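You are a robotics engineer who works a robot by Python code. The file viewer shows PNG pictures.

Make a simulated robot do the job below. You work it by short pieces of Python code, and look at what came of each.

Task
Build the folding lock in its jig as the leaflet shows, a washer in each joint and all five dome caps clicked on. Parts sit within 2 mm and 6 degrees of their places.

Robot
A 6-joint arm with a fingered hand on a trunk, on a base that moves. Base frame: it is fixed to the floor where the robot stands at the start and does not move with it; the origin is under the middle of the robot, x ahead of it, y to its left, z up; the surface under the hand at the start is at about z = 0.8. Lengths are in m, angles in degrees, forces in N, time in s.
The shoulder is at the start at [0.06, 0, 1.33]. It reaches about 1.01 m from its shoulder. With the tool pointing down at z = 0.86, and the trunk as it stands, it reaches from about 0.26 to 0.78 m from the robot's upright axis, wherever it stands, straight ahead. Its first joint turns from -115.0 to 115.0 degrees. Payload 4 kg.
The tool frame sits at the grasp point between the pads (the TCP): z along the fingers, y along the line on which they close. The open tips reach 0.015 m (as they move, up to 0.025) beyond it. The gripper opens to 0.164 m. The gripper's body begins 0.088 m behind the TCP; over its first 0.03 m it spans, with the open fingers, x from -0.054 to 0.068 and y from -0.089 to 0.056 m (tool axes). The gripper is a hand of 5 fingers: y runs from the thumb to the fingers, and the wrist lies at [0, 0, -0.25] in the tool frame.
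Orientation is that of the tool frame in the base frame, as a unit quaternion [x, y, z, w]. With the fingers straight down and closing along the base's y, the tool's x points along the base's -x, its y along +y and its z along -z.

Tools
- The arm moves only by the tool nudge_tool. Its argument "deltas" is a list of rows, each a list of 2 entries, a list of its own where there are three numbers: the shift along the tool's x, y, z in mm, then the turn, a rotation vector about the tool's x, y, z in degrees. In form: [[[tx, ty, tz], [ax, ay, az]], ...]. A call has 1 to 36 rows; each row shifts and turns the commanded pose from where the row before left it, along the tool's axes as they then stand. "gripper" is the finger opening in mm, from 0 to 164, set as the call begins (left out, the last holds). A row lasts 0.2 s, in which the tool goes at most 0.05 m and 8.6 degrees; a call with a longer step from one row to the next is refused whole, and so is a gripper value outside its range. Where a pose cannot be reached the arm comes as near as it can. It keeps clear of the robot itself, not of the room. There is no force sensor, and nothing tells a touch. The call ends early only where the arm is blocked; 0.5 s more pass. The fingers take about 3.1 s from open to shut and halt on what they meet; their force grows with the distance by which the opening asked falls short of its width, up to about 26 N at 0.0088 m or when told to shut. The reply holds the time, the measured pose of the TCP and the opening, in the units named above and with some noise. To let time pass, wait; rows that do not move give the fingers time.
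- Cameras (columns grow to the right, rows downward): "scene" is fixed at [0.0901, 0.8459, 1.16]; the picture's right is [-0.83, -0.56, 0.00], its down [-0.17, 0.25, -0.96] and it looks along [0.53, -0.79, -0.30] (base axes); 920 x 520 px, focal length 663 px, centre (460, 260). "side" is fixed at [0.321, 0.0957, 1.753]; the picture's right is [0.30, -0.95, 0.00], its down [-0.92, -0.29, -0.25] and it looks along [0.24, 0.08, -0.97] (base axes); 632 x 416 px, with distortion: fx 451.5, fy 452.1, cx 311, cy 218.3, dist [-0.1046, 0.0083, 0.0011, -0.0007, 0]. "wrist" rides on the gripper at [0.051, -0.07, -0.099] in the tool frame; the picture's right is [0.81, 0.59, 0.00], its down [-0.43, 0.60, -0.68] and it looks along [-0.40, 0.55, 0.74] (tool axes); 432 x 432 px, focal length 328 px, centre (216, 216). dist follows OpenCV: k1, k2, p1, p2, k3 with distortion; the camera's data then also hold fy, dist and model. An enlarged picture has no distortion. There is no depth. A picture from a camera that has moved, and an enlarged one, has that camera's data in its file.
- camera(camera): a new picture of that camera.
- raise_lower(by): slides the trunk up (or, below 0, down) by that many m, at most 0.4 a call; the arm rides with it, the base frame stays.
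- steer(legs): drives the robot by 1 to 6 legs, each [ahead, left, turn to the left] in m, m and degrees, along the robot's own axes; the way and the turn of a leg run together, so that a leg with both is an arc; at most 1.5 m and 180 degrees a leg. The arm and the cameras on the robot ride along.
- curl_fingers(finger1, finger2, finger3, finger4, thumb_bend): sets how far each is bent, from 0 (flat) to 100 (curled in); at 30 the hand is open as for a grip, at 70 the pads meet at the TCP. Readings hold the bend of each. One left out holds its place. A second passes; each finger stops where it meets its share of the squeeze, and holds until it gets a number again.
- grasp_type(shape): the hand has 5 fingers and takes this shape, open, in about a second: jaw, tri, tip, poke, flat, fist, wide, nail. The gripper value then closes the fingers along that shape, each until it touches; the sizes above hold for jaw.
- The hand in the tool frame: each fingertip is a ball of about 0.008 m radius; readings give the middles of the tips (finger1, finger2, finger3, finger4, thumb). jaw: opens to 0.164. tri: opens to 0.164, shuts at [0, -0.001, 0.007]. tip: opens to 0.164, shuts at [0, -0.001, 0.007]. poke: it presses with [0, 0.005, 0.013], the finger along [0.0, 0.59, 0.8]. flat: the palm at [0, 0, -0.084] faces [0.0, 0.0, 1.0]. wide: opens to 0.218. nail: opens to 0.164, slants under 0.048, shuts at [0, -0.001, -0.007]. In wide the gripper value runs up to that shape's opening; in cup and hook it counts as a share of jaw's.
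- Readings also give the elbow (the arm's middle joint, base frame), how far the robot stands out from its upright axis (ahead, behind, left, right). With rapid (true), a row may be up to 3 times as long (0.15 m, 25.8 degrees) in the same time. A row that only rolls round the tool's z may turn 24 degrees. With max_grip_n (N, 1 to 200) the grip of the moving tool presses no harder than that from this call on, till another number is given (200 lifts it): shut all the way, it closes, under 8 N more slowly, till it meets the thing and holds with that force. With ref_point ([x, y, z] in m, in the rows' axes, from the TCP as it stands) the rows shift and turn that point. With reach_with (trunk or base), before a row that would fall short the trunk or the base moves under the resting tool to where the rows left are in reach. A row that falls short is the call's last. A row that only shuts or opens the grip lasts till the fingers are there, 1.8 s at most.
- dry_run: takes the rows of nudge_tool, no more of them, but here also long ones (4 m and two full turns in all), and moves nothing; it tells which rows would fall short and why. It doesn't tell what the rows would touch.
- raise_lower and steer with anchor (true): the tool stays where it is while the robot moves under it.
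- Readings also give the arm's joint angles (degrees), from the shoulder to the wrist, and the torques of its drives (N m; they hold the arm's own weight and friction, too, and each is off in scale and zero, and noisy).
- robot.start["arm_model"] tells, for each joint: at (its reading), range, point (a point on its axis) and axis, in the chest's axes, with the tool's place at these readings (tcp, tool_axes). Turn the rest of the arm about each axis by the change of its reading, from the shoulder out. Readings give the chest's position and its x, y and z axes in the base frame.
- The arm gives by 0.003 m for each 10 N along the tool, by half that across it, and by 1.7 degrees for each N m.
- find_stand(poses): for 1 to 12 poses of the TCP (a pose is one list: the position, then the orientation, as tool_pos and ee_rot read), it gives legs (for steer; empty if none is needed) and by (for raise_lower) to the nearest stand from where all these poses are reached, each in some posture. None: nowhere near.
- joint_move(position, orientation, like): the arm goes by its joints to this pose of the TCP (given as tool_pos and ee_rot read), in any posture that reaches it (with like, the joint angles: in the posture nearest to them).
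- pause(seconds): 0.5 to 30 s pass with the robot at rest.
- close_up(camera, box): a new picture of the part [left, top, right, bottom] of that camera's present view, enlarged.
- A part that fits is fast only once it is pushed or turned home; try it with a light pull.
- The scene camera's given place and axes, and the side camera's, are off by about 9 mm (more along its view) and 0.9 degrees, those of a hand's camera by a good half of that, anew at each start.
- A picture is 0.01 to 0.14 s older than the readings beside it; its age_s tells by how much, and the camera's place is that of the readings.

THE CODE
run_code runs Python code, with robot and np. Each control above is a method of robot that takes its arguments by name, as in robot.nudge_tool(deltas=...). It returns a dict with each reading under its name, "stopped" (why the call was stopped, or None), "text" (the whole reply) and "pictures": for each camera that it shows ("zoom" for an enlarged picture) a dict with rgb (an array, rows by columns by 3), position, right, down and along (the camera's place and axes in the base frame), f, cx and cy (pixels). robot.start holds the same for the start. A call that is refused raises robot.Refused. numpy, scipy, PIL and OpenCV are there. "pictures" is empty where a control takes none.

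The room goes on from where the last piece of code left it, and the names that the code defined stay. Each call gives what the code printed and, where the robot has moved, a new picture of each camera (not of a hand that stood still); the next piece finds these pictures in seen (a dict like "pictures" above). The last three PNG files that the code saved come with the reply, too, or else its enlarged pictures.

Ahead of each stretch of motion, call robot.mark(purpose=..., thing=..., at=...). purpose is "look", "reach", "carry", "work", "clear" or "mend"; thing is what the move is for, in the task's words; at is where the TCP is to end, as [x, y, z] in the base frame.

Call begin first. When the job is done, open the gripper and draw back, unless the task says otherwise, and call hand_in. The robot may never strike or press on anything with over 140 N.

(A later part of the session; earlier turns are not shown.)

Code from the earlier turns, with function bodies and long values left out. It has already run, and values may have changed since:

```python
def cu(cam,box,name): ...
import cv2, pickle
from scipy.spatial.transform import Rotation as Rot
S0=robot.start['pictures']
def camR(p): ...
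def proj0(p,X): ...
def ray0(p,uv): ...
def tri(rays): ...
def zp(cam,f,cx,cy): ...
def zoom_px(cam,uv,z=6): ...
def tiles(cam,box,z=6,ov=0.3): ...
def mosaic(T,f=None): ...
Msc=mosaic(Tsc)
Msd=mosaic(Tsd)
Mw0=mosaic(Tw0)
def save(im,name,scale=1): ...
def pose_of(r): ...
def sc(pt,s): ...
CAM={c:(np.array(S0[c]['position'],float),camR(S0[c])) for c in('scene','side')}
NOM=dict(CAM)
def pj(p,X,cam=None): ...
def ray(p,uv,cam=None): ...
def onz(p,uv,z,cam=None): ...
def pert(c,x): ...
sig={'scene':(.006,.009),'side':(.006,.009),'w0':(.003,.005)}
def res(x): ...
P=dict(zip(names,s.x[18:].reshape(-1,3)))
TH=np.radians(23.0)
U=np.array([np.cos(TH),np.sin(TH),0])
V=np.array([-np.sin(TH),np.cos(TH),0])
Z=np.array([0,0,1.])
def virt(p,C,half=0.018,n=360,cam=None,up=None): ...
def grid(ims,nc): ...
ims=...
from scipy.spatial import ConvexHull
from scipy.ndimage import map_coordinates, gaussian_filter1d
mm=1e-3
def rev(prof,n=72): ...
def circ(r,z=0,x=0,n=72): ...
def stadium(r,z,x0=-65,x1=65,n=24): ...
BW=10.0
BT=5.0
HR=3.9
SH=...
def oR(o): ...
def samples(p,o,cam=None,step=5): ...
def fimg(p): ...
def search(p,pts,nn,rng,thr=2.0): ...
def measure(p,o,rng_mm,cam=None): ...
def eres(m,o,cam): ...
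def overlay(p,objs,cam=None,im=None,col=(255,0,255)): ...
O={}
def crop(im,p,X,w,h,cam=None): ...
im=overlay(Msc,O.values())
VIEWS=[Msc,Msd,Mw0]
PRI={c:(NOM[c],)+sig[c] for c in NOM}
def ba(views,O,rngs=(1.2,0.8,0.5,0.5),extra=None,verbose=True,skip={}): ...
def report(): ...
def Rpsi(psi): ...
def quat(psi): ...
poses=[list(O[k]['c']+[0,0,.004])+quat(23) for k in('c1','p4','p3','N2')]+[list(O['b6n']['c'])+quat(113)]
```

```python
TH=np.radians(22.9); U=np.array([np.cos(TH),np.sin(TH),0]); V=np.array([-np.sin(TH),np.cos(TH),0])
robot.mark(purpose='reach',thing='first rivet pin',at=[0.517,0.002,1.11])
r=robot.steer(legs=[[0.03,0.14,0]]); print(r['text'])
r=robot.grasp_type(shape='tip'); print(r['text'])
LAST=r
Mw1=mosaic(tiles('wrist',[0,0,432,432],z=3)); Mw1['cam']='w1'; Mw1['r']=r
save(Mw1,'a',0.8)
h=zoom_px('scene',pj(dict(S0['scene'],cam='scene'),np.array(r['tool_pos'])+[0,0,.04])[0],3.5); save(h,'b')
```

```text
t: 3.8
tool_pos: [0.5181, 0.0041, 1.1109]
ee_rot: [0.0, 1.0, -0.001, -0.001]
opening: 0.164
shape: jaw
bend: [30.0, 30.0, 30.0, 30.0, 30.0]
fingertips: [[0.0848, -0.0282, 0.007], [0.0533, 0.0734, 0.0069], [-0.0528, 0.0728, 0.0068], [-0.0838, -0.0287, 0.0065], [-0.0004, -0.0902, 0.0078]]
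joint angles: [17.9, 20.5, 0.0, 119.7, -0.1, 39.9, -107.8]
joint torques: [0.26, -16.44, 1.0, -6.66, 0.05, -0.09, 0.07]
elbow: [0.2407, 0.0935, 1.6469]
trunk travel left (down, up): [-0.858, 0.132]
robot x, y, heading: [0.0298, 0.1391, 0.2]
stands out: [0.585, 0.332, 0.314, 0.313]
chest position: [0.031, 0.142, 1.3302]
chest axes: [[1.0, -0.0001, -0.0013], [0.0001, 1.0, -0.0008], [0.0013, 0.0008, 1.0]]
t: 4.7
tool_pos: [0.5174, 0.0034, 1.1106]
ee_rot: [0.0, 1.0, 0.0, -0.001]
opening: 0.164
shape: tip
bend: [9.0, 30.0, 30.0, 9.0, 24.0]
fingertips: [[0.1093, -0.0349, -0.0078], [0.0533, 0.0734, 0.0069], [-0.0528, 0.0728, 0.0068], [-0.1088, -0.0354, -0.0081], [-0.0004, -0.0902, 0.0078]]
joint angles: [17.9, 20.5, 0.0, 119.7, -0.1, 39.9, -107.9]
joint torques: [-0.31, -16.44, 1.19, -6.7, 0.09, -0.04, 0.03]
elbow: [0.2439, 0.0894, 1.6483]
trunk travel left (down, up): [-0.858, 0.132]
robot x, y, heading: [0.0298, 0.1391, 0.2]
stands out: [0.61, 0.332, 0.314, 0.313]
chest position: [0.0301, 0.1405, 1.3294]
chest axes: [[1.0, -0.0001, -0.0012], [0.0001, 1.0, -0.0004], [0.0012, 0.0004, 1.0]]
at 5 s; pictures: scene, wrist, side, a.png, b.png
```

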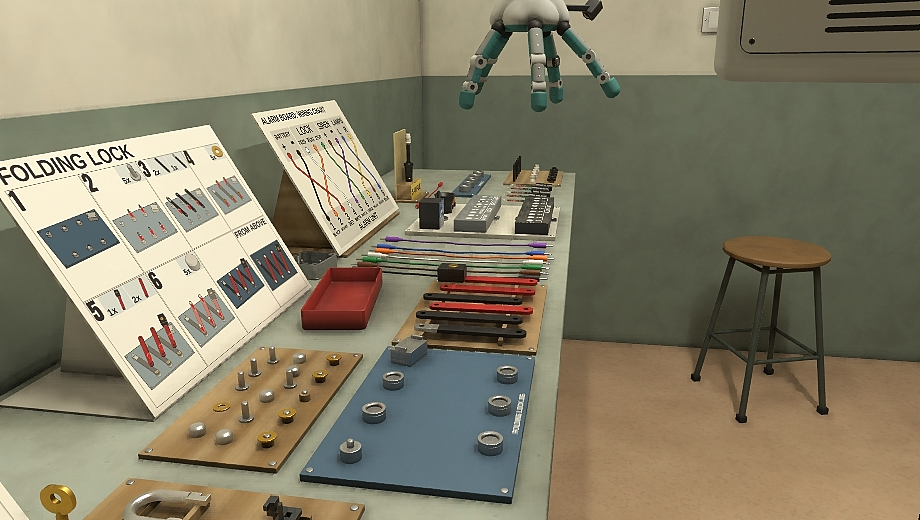

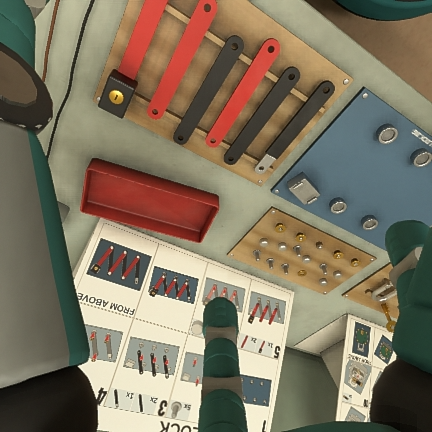

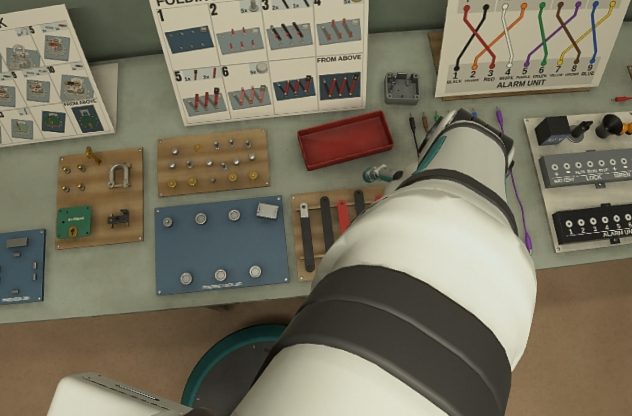

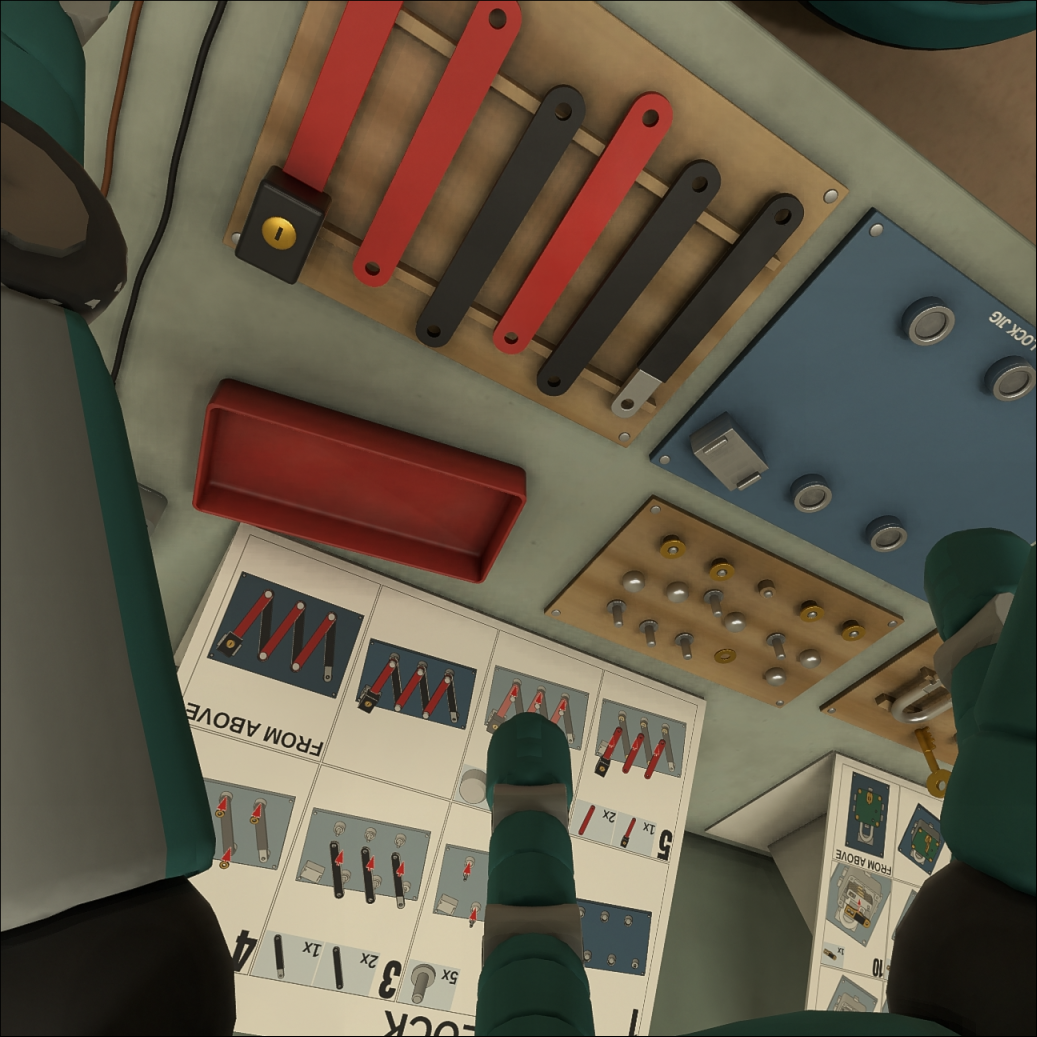

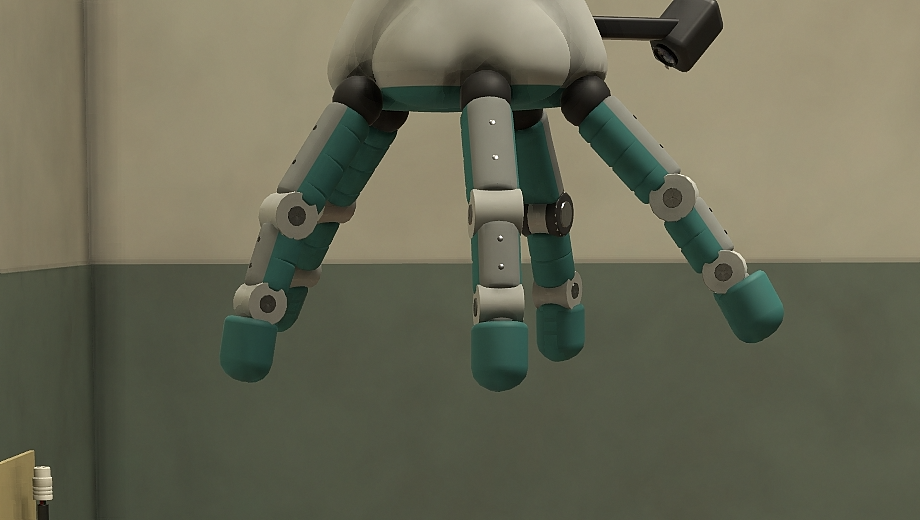

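```python
def nomcam(p): return (np.array(p['position'],float),camR(p))
# start value for w1 from the w0 correction
def rel(a,b): return (a[1]@(b[0]-a[0]), b[1]@a[1].T)   # b in the frame of a
def comp(a,d): return (a[0]+a[1].T@d[0], d[1]@a[1])
CAM['w1']=comp(nomcam(Mw1),rel(NOM['w0'],CAM['w0'])); PRI['w1']=(nomcam(Mw1),.003,.005)
def localize(ps,objs,cam,rngs=(3,2,1,0.6,0.5),prior=(.003,.01),vb=True):
    c0=cam
    for rg in rngs:
        M=[(o,measure(p,o,rg,cam)) for p in ps for o in objs]; M=[(o,m) for o,m in M if m]
        for it in range(3):
            w0=1/np.array([prior[0]]*3+[prior[1]]*3)**2; A=np.diag(w0); b=-w0*np.r_[cam[0]-c0[0],Rot.from_matrix(cam[1].T@c0[1]).as_rotvec()]; rs=[]
            for o,m in M:
                r=eres(m,o,cam); J=np.array([(eres(m,o,pert(cam,np.eye(6)[j]*1e-6))-r)/1e-6 for j in range(6)]).T
                sg=np.hypot(0.35,max(0.08,rg*0.2)*m['ppm'])*(2.5 if o['t'] in('cap','screw') else 1); w=1/(1+(r/sg/1.5)**2)/sg**2*min(1,15/len(r))
                A+=J.T@(J*w[:,None]); b-=J.T@(w*r); rs.append(np.abs(r)/m['ppm'])
            cam=pert(cam,np.linalg.solve(A,b))
    if vb: print('localize: n',len(M),'med mm',round(float(np.median(np.concatenate(rs))),3),'shift',(cam[0]-c0[0])*1e3,np.degrees(Rot.from_matrix(cam[1].T@c0[1]).as_rotvec()))
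    return cam
CAM['w1']=localize([Mw1],list(O.values()),CAM['w1'],rngs=(5,4,3,2,1,.6))
VIEWS.append(Mw1); ba(VIEWS,O,rngs=(.8,.5))
Nsd=zoom_px('side',(110,190),3.2); save(Nsd,'a')
Nsc=zoom_px('scene',(200,480),2.2); save(Nsc,'b')
save(crop(Msc['rgb'],Msc,0.68*U-0.07*V+.81*Z,1300,800),'c'); print(pj(Msc,0.68*U-0.07*V+.81*Z))
```

```text
localize: n 33 med mm 0.181 shift [-0.639   3.9802  3.3123] [-0.4512 -0.2283  0.054 ]
Traceback (most recent call last):
  File "code16", line 21, in <module>
    VIEWS.append(Mw1); ba(VIEWS,O,rngs=(.8,.5))
                       ~~^^^^^^^^^^^^^^^^^^^^^^
  File "code14", line 27, in ba
    i=ix[c]+ix[k]; A[np.ix_(i,i)]+=J.T@(J*w[:,None]); b[i]-=J.T@(w*r); st.setdefault(c,[]).append(np.abs(r)/m['ppm'])
                   ^^^^^^^^^^^^^^^^^^^^^^^^^^^^^^^^^
ValueError: operands could not be broadcast together with shapes (6,6) (9,9) (6,6)
at 5 s; pictures: none, as the robot has not moved
```

```python
CAM['v1']=CAM.pop('w1'); PRI['v1']=PRI.pop('w1'); Mw1['cam']='v1'
ba(VIEWS,O,rngs=(.8,.5))
Nsd=zoom_px('side',(110,190),3.2); save(Nsd,'a')
Nsc=zoom_px('scene',(200,480),2.2); save(Nsc,'b')
save(crop(Msc['rgb'],Msc,0.68*U-0.07*V+.81*Z,1300,800),'c'); print(pj(Msc,0.68*U-0.07*V+.81*Z))
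```

```text
{'scene': (0.061, 39), 'side': (0.104, 39), 'w0': (0.144, 34), 'v1': (0.165, 33)}
scene [-14.2138   2.1966  -0.562 ] [-0.1734 -0.5384 -0.899 ]
side [ 1.5184 -0.9077 -7.8711] [-0.013   0.1464 -0.3258]
v1 [1.0821 1.7779 2.8201] [-0.1513  0.1023 -0.0787]
w0 [ 2.0914 -2.1001 -0.712 ] [ 0.3132  0.3742 -0.128 ]
[[2202.9864 1211.8296]]
at 5 s; pictures: a.png, b.png, c.png
```

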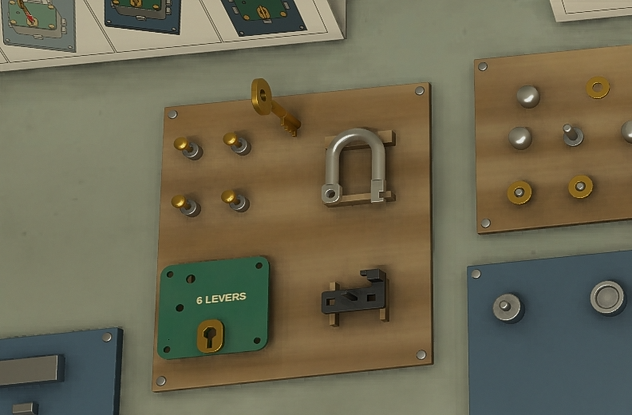

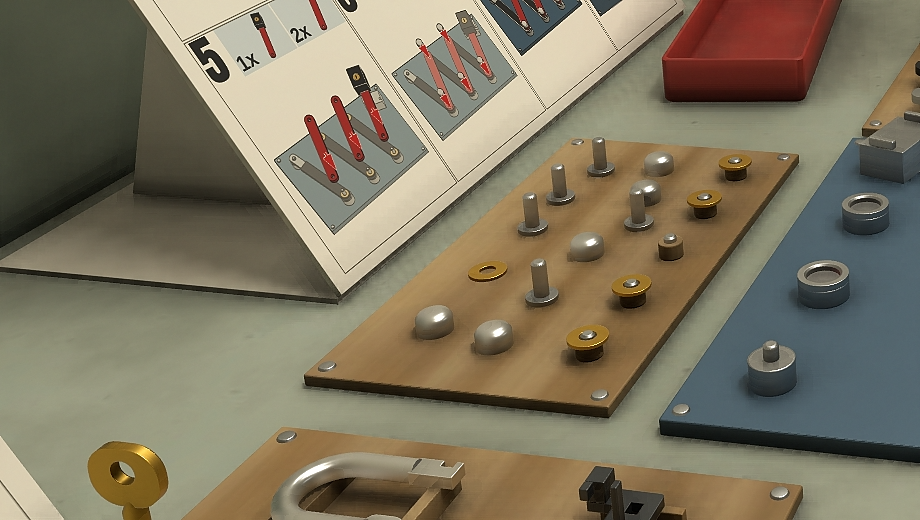

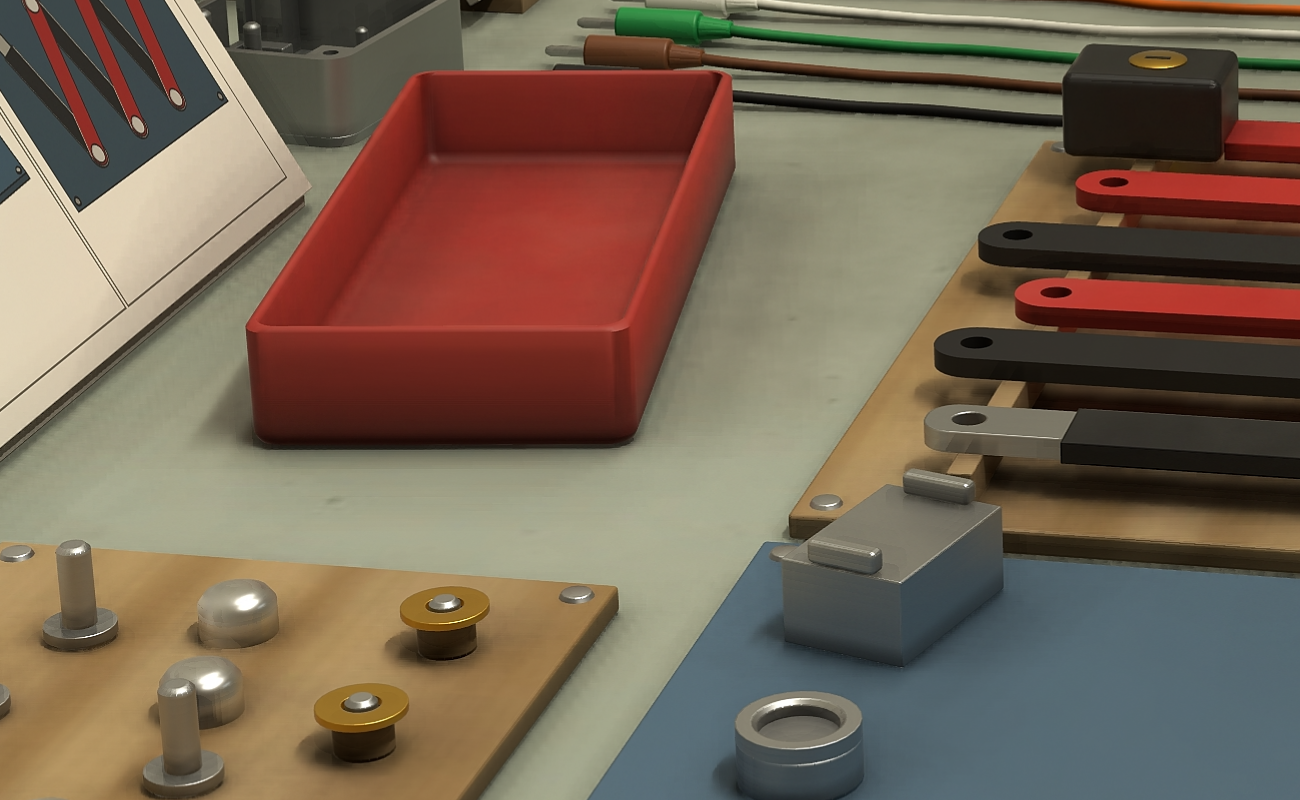

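```python
def uvz(X): return np.array([X@U,X@V,X[2]])
def xyz(u,v,z): return u*U+v*V+z*Z
def t2(*a):
    X,e=tri([ray(p,uv) for p,uv in a]); return X,round(e[0]*1e3,2)
off=np.array([1552,811])
Q={}
for k,a,b in[('tray_fl',(247,327),(659,572)),('tray_nl',(625,328),(700,717)),('tray_fr',(417,72),(1003,484)),('tray_nr',(728,72),(1049,606)),
  ('cr_fl',(783,558),(503,864)),('cr_nl',(901,582),(492,913)),('cr_nr',(1001,507),(572,928)),('cr_fr',(887,485),(581,877))]:
    X,e=t2((Msc,off+a),(Msd,sc(b,.7)));Q[k]=X;print(k,uvz(X),e)
for k,a,b in[('key',(124,472),(261,96)),('shackle',(437,468),(378,190)),('shackle2',(292,490),(355,131)),('bolt',(597,470),(372,273))]:
    X,e=t2((Nsc,a),(Nsd,b));Q[k]=X;print(k,uvz(X),e)
def topview(p,C,w,h,ppm,cam=None,ax=None):
    "picture laid on the level plane through C; up = ax"
    ax=U if ax is None else ax; rt=np.cross(ax,Z)
    gx,gy=np.meshgrid((np.arange(int(w*ppm))+.5)/ppm-w/2,(np.arange(int(h*ppm))+.5)/ppm-h/2)
    X=C+(gx[...,None]*rt-gy[...,None]*ax)*mm; q=(pj(p,X.reshape(-1,3),cam)-.5).reshape(gx.shape+(2,)).astype(np.float32)
    return cv2.remap(p['rgb'],q[...,0],q[...,1],cv2.INTER_CUBIC)
n3=O['N3']['c']; d=xyz(.125,-.036,0); d/=np.linalg.norm(d); Cc=n3+d*.13; Cc[2]=.8272
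save(grid([topview(p,Cc,60,60,8,ax=d) for p in(Msd,Mw1,Msc)],3),'a')
ax=P['b6f']-P['b6n'];ax[2]=0;ax/=np.linalg.norm(ax); print(np.degrees(np.arctan2(ax[1],ax[0])))
Cl=O['b6n']['c']+ax*.13
save(grid([topview(p,np.r_[Cl[:2],z],70,70,6,ax=ax) for z in(.8397,.8207) for p in(Msd,Mw1,Msc)],3),'b')
report()
```

```text
tray_fl [ 0.7704 -0.0527  0.8292] 0.42
tray_nl [ 0.6843 -0.0665  0.8293] 0.11
tray_fr [ 0.8029 -0.2456  0.8295] 0.29
tray_nr [ 0.7225 -0.2601  0.8308] 4.91
cr_fl [0.615  0.0439 0.8261] 0.03
cr_nl [0.5889 0.0514 0.8263] 0.34
cr_nr [0.5773 0.011  0.8256] 0.17
cr_fr [0.6038 0.004  0.8258] 0.11
key [0.7595 0.4028 0.8591] 0.51
shackle [0.6943 0.335  0.8197] 0.1
shackle2 [0.7427 0.3527 0.8174] 0.85
bolt [0.6291 0.3362 0.8277] 0.31
23.012246773858266
N1 [0.3533 0.3747 0.8192] [0.4713 0.2076] 0.0
N2 [0.3813 0.3083 0.8192] [0.4713 0.1356] 0.0
N3 [0.4094 0.2419 0.8192] [0.4713 0.0636] 0.0
F1 [0.4825 0.3901 0.8192] [0.5962 0.1716] 0.0
F2 [0.5105 0.3237 0.8192] [0.5962 0.0996] 0.0
A [0.4546 0.4564 0.8192] [0.5963 0.2435] 0.0
p1 [0.5937 0.4616 0.8053] [0.7266 0.1942] 0.0
c1 [0.6134 0.5053 0.8053] [0.7617 0.2267] 0.0
w1 [0.539  0.4814 0.8133] [0.6839 0.2337] 0.0
b1 [0.5108 0.1623 0.8194] [ 0.5337 -0.0493] 22.85
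p2 [0.6534 0.418  0.8053] [0.7645 0.1308] 0.0
c2 [0.5805 0.4989 0.8053] [0.7289 0.2337] 0.0
w2 [0.5566 0.4399 0.8133] [0.6839 0.1887] 0.0
b2 [0.5371 0.1235 0.8194] [ 0.5428 -0.0952] 22.9
p3 [0.6685 0.3871 0.8053] [0.7665 0.0965] 0.0
c3 [0.6099 0.4201 0.8053] [0.7253 0.1496] 0.0
w3 [0.5916 0.357  0.8133] [0.6839 0.0986] 0.0
b3 [0.5411 0.0848 0.8194] [ 0.5315 -0.1324] 24.16
p4 [0.6768 0.3518 0.8053] [0.7603 0.0607] 0.0
c4 [0.6299 0.3627 0.8053] [0.7214 0.089 ] 0.0
w4 [0.6092 0.3155 0.8133] [0.6839 0.0536] 0.0
b4 [0.5725 0.0575 0.8194] [ 0.5497 -0.1698] 22.87
p5 [0.6109 0.3852 0.8053] [0.7126 0.1171] 0.0
c5 [0.6506 0.333  0.8053] [0.7289 0.0536] 0.0
w5 [0.6367 0.4586 0.8053] [0.765  0.1747] 0.0
b5 [0.5748 0.0108 0.8194] [ 0.5338 -0.2137] 22.9
b6n [ 0.5332 -0.0579  0.8194] [ 0.4686 -0.2608] 0.0
B_fl [0.5887 0.2172 0.8055] [ 0.6269 -0.029 ] 0.0
B_nl [0.4266 0.1488 0.8054] [ 0.4509 -0.0289] 0.0
B_nr [ 0.5237 -0.0825  0.8054] [ 0.4503 -0.2798] 0.0
J_fl [0.4724 0.4919 0.8076] [0.6266 0.2693] 0.0
J_fr [0.5763 0.2469 0.8076] [0.6269 0.0032] 0.0
J_nl [0.3104 0.4235 0.8076] [0.4507 0.2694] 0.0
J_nr [0.414  0.1784 0.8076] [0.4508 0.0032] 0.0
P_fl [0.6273 0.5494 0.8055] [0.7916 0.262 ] 0.0
P_fr [0.7193 0.332  0.8054] [0.7918 0.0259] 0.0
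P_nl [0.5112 0.5005 0.8055] [0.6656 0.2621] 0.0
P_nr [0.6032 0.2831 0.8054] [0.6658 0.026 ] 0.0
B_fr [ 0.6857 -0.0136  0.8055] [ 0.6263 -0.2793] 0.0
[np.float64(130.11), np.float64(130.06), np.float64(130.04), np.float64(130.06), np.float64(130.06)]
at 5 s; pictures: a.png, b.png
```

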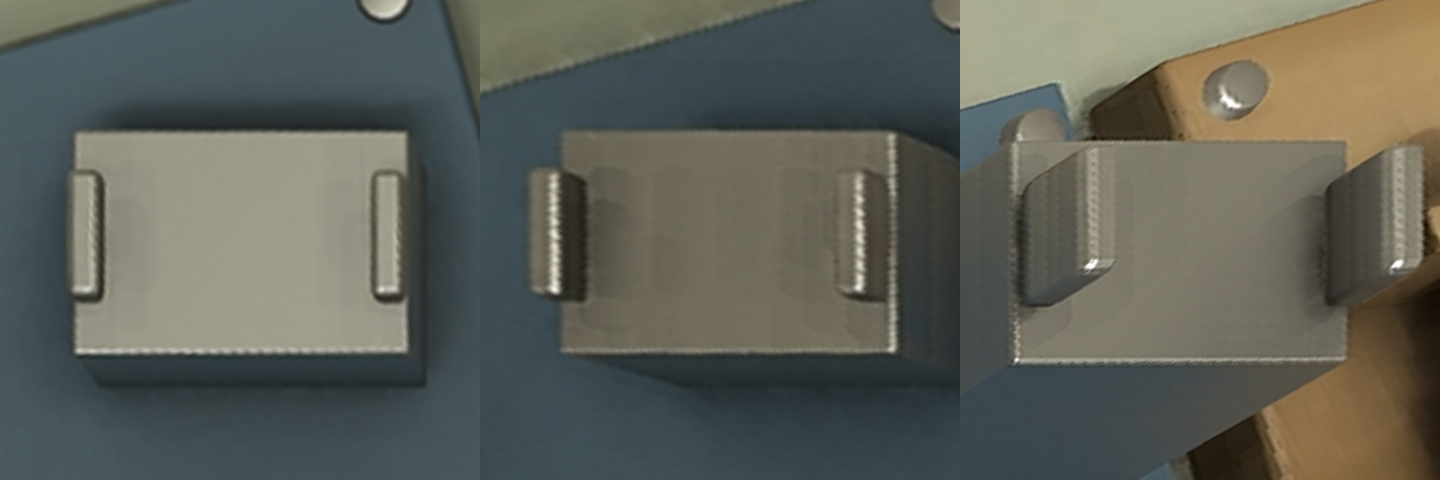

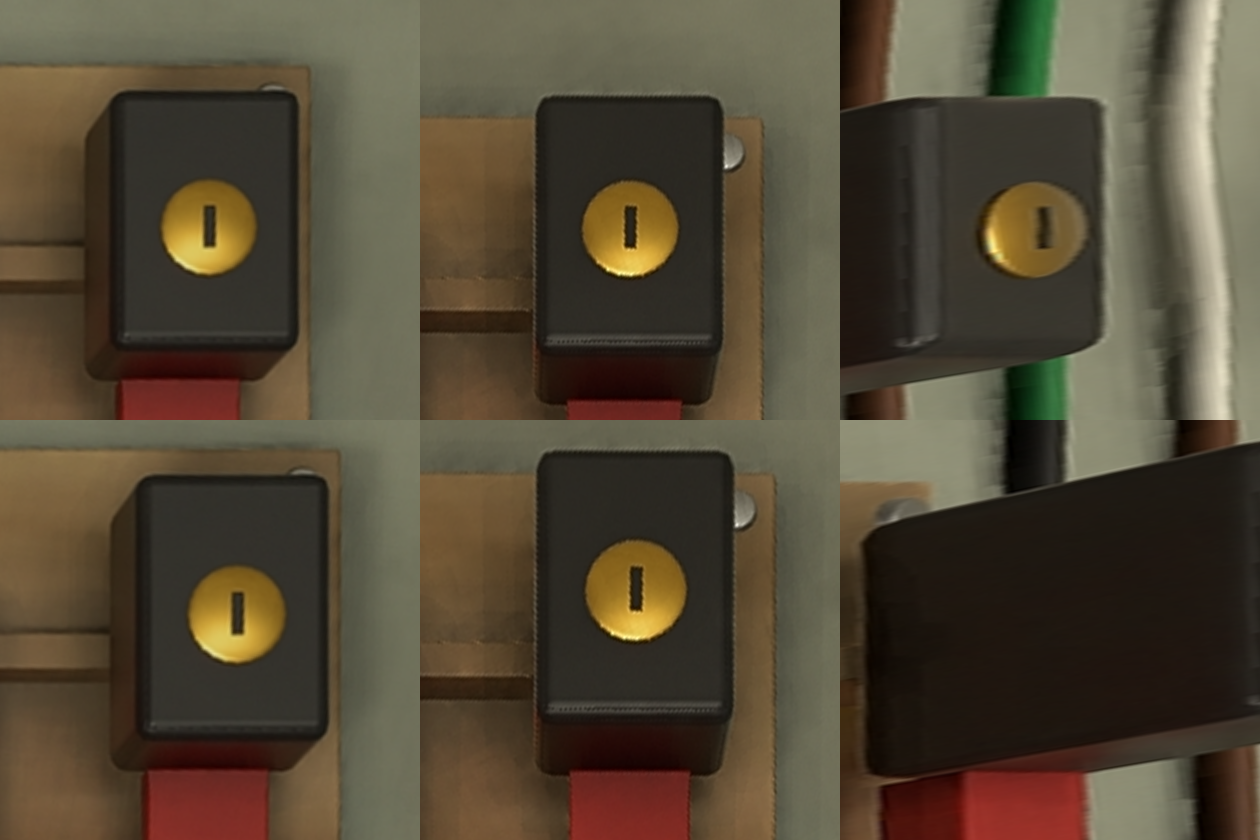

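```python
from scipy.interpolate import BSpline
CMD=[np.array(LAST['tool_pos'],float),Rpsi(90.0)]
def psi_of(R): return np.degrees(np.arctan2(R[1,1],R[0,1]))
def rounded(pts,rad=0.03,n=30):
    pts=[np.array(p,float) for p in pts]; out=[pts[0]]
    for i in range(1,len(pts)-1):
        a,b,c=pts[i-1:i+2]; la,lc=np.linalg.norm(a-b),np.linalg.norm(c-b); rr=rad[i-1] if np.ndim(rad) else rad
        A=b+(a-b)/la*min(rr,la*(0.5 if i>1 else 0.7)); C=b+(c-b)/lc*min(rr,lc*(0.5 if i<len(pts)-2 else 0.7))
        for t in np.linspace(0,1,n): out.append((1-t)**2*A+2*t*(1-t)*b+t*t*C)
    out.append(pts[-1]); return np.array(out)
def plan(way,R1=None,v=40,n=None,rad=0.04,rot=(0.0,1.0),nmin=2,start=None):
    p0,R0=start or CMD; R1=R0 if R1 is None else R1
    path=rounded([p0]+list(way),rad); cs=np.r_[0,np.cumsum(np.linalg.norm(np.diff(path,axis=0),axis=1))]; L=cs[-1]
    rv=Rot.from_matrix(R0.T@R1).as_rotvec(); ang=np.degrees(np.linalg.norm(rv))
    N=n or max(nmin,int(np.ceil(1.55*L*1e3/v)))
    while True:
        t=np.arange(1,N+1)/N; s=(1-np.cos(np.pi*t))/2; q=np.clip((s-rot[0])/(rot[1]-rot[0]),0,1)
        if rot!=(0.0,1.0): q=0.5*q+0.5*(3*q*q-2*q**3)
        if np.max(np.diff(np.r_[0,q]))*ang<8.3 and np.max(np.diff(np.r_[0,s]))*L<0.048: break
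        N+=1
    ps=np.c_[[np.interp(s*L,cs,path[:,i]) for i in range(3)]].T if L>1e-9 else np.tile(p0,(N,1))
    return [(p,R0@Rot.from_rotvec(rv*k).as_matrix()) for p,k in zip(ps,q)]
def rows_of(poses):
    p,R=CMD; rows=[]
    for q,S in poses:
        rows.append([(R.T@(q-p)*1e3).round(4).tolist(),np.degrees(Rot.from_matrix(R.T@S).as_rotvec()).round(4).tolist()]); p,R=q,S
    return rows
LOG=[]
def run(poses,gripper=None,**kw):
    global LAST
    rows=rows_of(poses); a=dict(deltas=rows,**kw)
    if gripper is not None: a['gripper']=gripper
    r=robot.nudge_tool(**a); LAST=r
    CMD[0],CMD[1]=poses[-1][0].copy(),poses[-1][1].copy()
    tp,tR=pose_of(r); LOG.append((CMD[0].copy(),CMD[1].copy(),r))
    print('t',r['t'],'rows',len(rows),'stopped',r['stopped'],'| tcp',tp,'meas-cmd',np.round((tp-CMD[0])*1e3,1),'rot',np.round(np.degrees(Rot.from_matrix(tR@CMD[1].T).as_rotvec()),2),'open',r['opening'])
    return r
def go(way,psi=None,gripper=None,R1=None,kw={},**k): return run(plan(way,Rpsi(psi) if psi is not None else R1,**k),gripper,**kw)
def hold(n=1,gripper=None,**kw): return run([(CMD[0].copy(),CMD[1].copy())]*n,gripper,**kw)
tgt=O['p1']['c']+[0,0,.060]
ps=plan([tgt+[-.03,-.04,.09],tgt],Rpsi(45),rad=.12,v=44)
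print(len(ps)); d=robot.dry_run(deltas=rows_of(ps)); print(d['text'])
```

```text
20
every row is in reach
fingertips at the last pose, as now bent (base frame): [[0.489, 0.513, 0.873], [0.606, 0.55, 0.858], [0.681, 0.475, 0.858], [0.645, 0.359, 0.873], [0.529, 0.397, 0.859]]
at 5 s; pictures: scene, wrist, side
```

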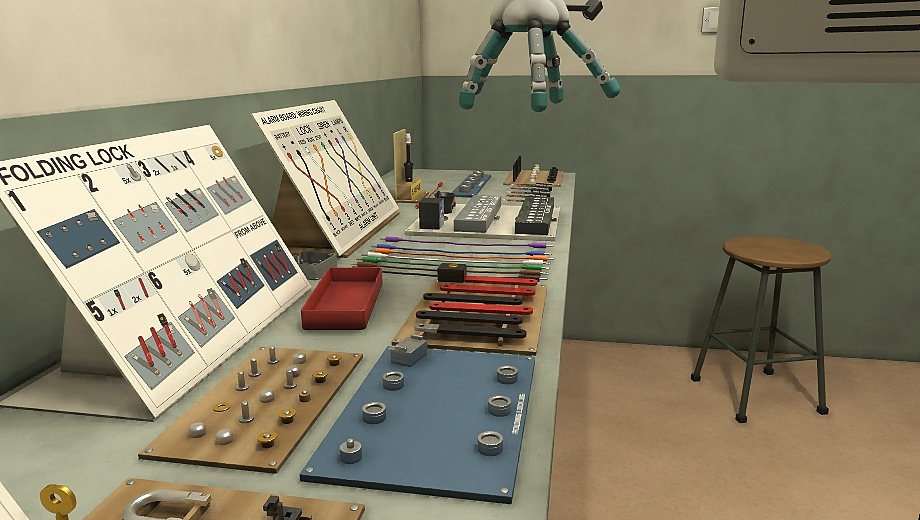

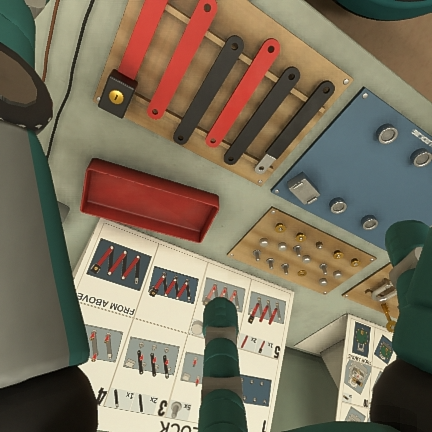

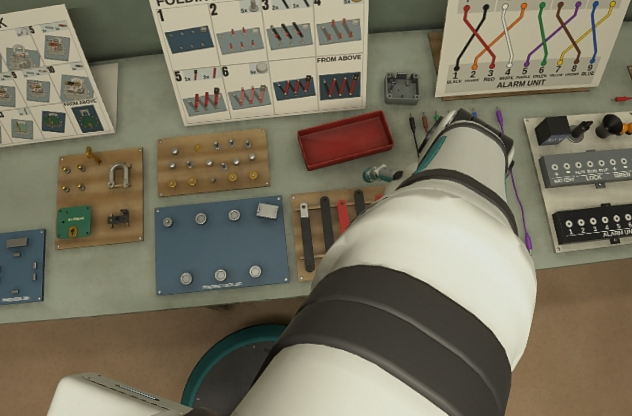

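```python
robot.mark(purpose='reach',thing='first rivet pin',at=(O['p1']['c']+[0,0,.021]).round(4).tolist())
r=run(ps,gripper=18); print(r['text'])
Mw2=mosaic(tiles('wrist',[0,0,432,432],z=3)); Mw2['cam']='v2'; Mw2['r']=r
save(Mw2,'a',0.8)
FULL={c:dict(S0[c],cam=c) for c in('scene','side')}
def zs(X,z=6): return zoom_px('scene',pj(FULL['scene'],X)[0],z)
h2=zs(CMD[0]+[0,0,-.005],4.5); save(h2,'b')
```

```text
t 9.7 rows 20 stopped None | tcp [0.5927 0.4616 0.8632] meas-cmd [-1.  -0.  -2.1] rot [-0.08  0.41  0.18] open 0.019
t: 9.7
tool_pos: [0.5927, 0.4616, 0.8632]
ee_rot: [0.381, 0.924, -0.002, -0.003]
opening: 0.019
shape: tip
bend: [0.0, 66.0, 66.0, 0.0, 65.0]
fingertips: [[0.1123, -0.0357, -0.0098], [0.0102, 0.0146, 0.0061], [-0.0099, 0.0134, 0.0057], [-0.1124, -0.0369, -0.0112], [0.0004, -0.0169, 0.0062]]
joint angles: [-32.5, 66.9, 0.0, 79.6, 0.1, 33.7, -12.7]
joint torques: [-0.53, -25.58, 0.91, -5.66, 0.14, 0.06, 0.1]
elbow: [0.376, 0.3215, 1.4326]
joints allow a turn about the tool's z of: [180.0, -160.0]
trunk travel left (down, up): [-0.858, 0.132]
robot x, y, heading: [0.0298, 0.1391, 0.2]
stands out: [0.629, 0.332, 0.387, 0.313]
chest position: [0.0319, 0.1434, 1.3293]
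chest axes: [[1.0, -0.0001, -0.0018], [0.0001, 1.0, -0.0022], [0.0018, 0.0022, 1.0]]
at 10 s; pictures: scene, wrist, side, a.png, b.png
```

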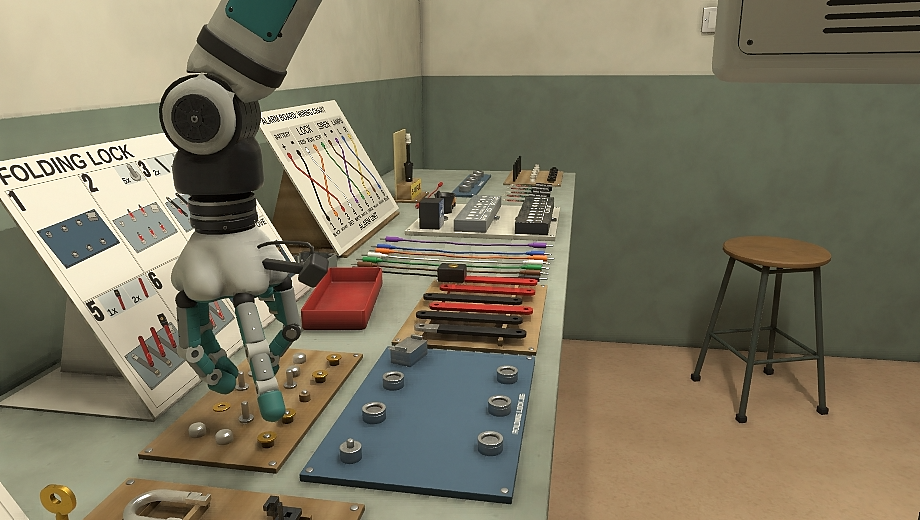

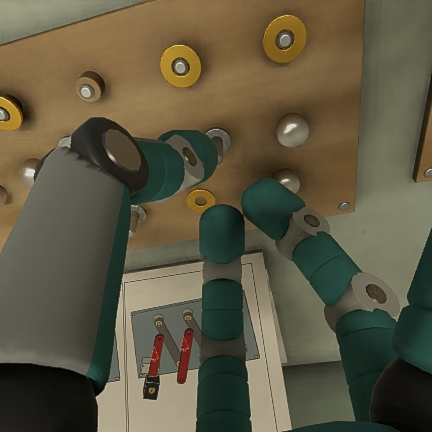

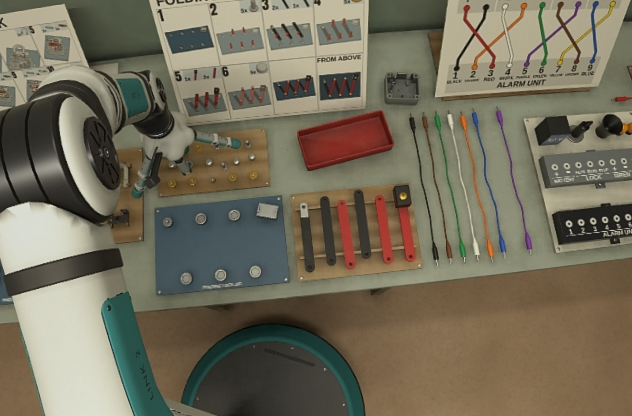

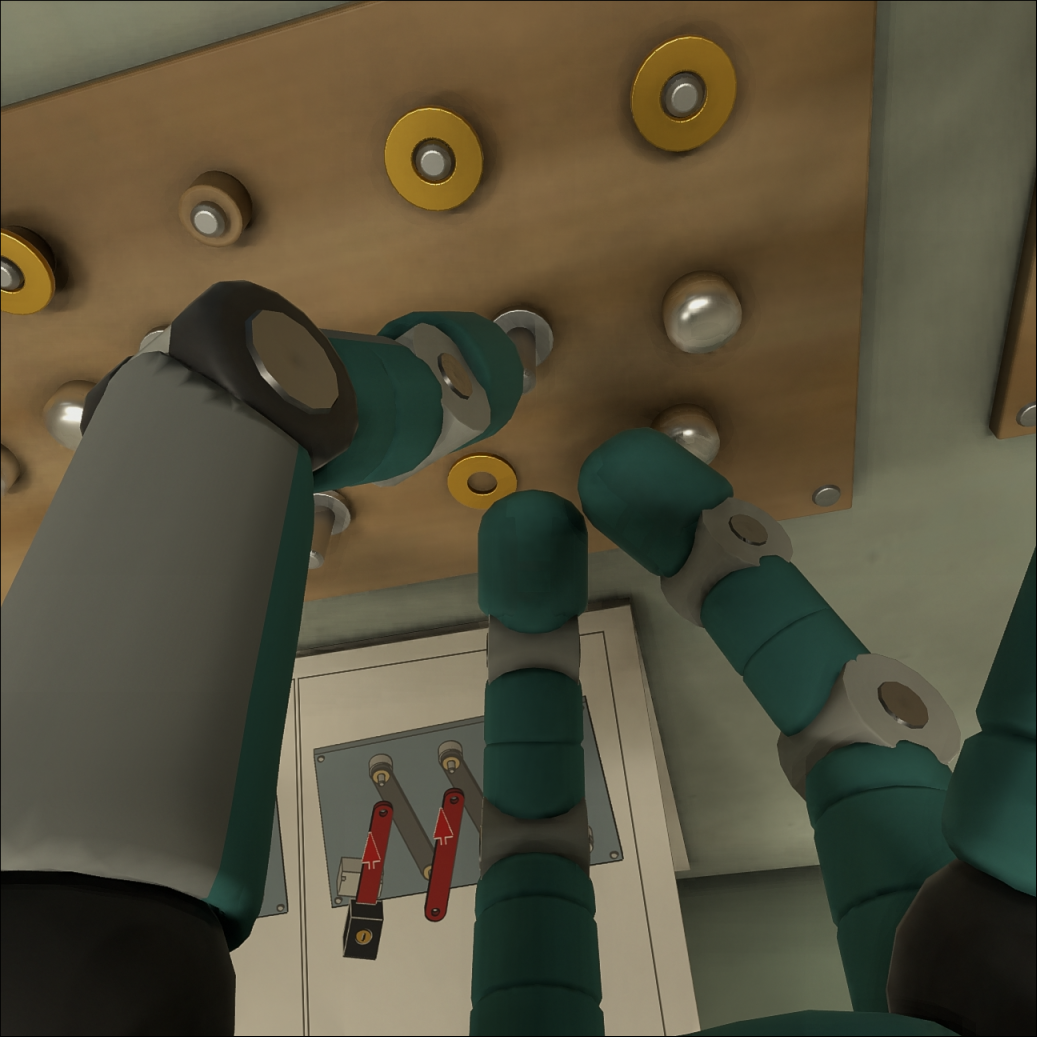

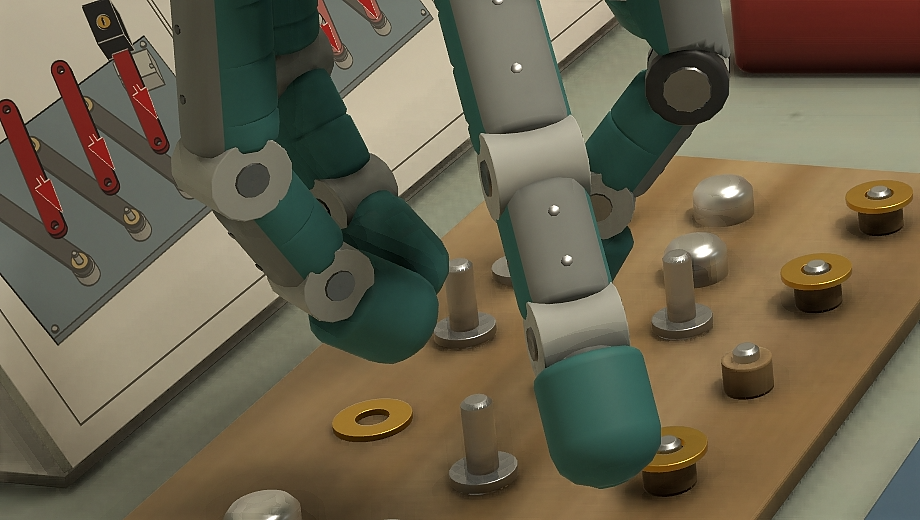

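```python
CAM['v2']=comp(nomcam(Mw2),rel(nomcam(Mw1),CAM['v1'])); PRI['v2']=(nomcam(Mw2),.003,.005)
Mw2['skip']=['p5','p3','p4','c3','c4']
vis=[o for k,o in O.items() if k not in Mw2['skip']]
CAM['v2']=localize([Mw2],vis,CAM['v2'],rngs=(4,3,2,1,.6))
VIEWS.append(Mw2); ba(VIEWS,O,rngs=(.8,.5))
save(overlay(Mw2,O.values())[:800],'a')
def tool_cam(r): 
    tp,tR=pose_of(r); return (tp,tR.T)
for c,r in(('w0',robot.start),('v1',Mw1['r']),('v2',Mw2['r'])):
    m=rel(tool_cam(r),CAM[c]); print(c,m[0]*1e3,Rot.from_matrix(m[1]).as_rotvec(degrees=True))
tp,tR=pose_of(Mw2['r'])
for k,a,b in[('f2 mid',(903,705),(252,180)),('f2 dist',(748,530),(339,286)),('th mid',(292,358),(687,90)),('th dist',(455,375),(600,207))]:
    X,e=t2((Mw2,sc(a,.8)),(h2,b)); L=tR.T@(X-tp)*1e3
    rad=np.array([np.sin(np.radians(36)),np.cos(np.radians(36))]) if k[0]=='f' else np.array([0,-1.]); tg=np.array([rad[1],-rad[0]]) if k[0]=='f' else np.array([1.,0])
    print(k,L,e,'r,w',L[:2]@rad,L[:2]@tg)
im=Mw2['rgb'].copy()
for t in Mw2['r']['fingertips']:
    X=tp+tR@np.array(t); q=pj(Mw2,X)[0]; dep=(X-CAM['v2'][0])@CAM['v2'][1][2]; cv2.circle(im,(int(q[0]),int(q[1])),int(Mw2['f']*.008/dep),(255,255,0),1,cv2.LINE_AA)
save(im[300:900,400:1000],'b',1.5)
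im=h2['rgb'].copy()
for t in Mw2['r']['fingertips']:
    X=tp+tR@np.array(t); q=pj(h2,X)[0]; dep=(X-CAM['scene'][0])@CAM['scene'][1][2]; cv2.circle(im,(int(q[0]),int(q[1])),int(h2['f']*.008/dep),(255,255,0),1,cv2.LINE_AA)
save(im,'c')
```

```text
localize: n 9 med mm 0.211 shift [ 6.5473  0.5921 -3.7593] [-0.3677  1.5183  0.0599]
{'scene': (0.063, 39), 'side': (0.103, 39), 'w0': (0.148, 34), 'v1': (0.163, 33), 'v2': (0.185, 9)}
scene [-17.638    1.1697  -0.0158] [-0.1631 -0.5433 -0.8028]
side [-1.3074 -1.2912 -7.6292] [-0.0178  0.1059 -0.2422]
v1 [-0.9419  1.5435  3.3129] [-0.1545  0.0919  0.0047]
v2 [ 5.1509  0.8358 -1.1655] [-0.38    1.3582  0.0761]
w0 [ 0.5273 -2.3488 -0.2366] [ 0.312   0.3951 -0.0439]
w0 [ 48.7689 -71.2488 -98.0661] [ 41.4495  12.964  -34.4207]
v1 [  51.4424  -68.9565 -100.2102] [ 40.9802  13.2561 -34.3047]
v2 [ 48.2487 -64.8603 -97.6544] [ 39.8591  13.2108 -34.3364]
f2 mid [ 38.1726  32.1008 -37.4851] 0.1 r,w 48.40740757497211 12.013903966553857
f2 dist [28.9745 20.1423 -8.0121] 0.76 r,w 33.326232543158405 11.601479997149898
th mid [ 13.7073 -51.8368 -39.4313] 2.65 r,w 51.83677186011222 13.707338644866343
th dist [ 12.6248 -31.3393 -13.5582] 2.42 r,w 31.339304203007956 12.6247824778552
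at 10 s; pictures: a.png, b.png, c.png
```

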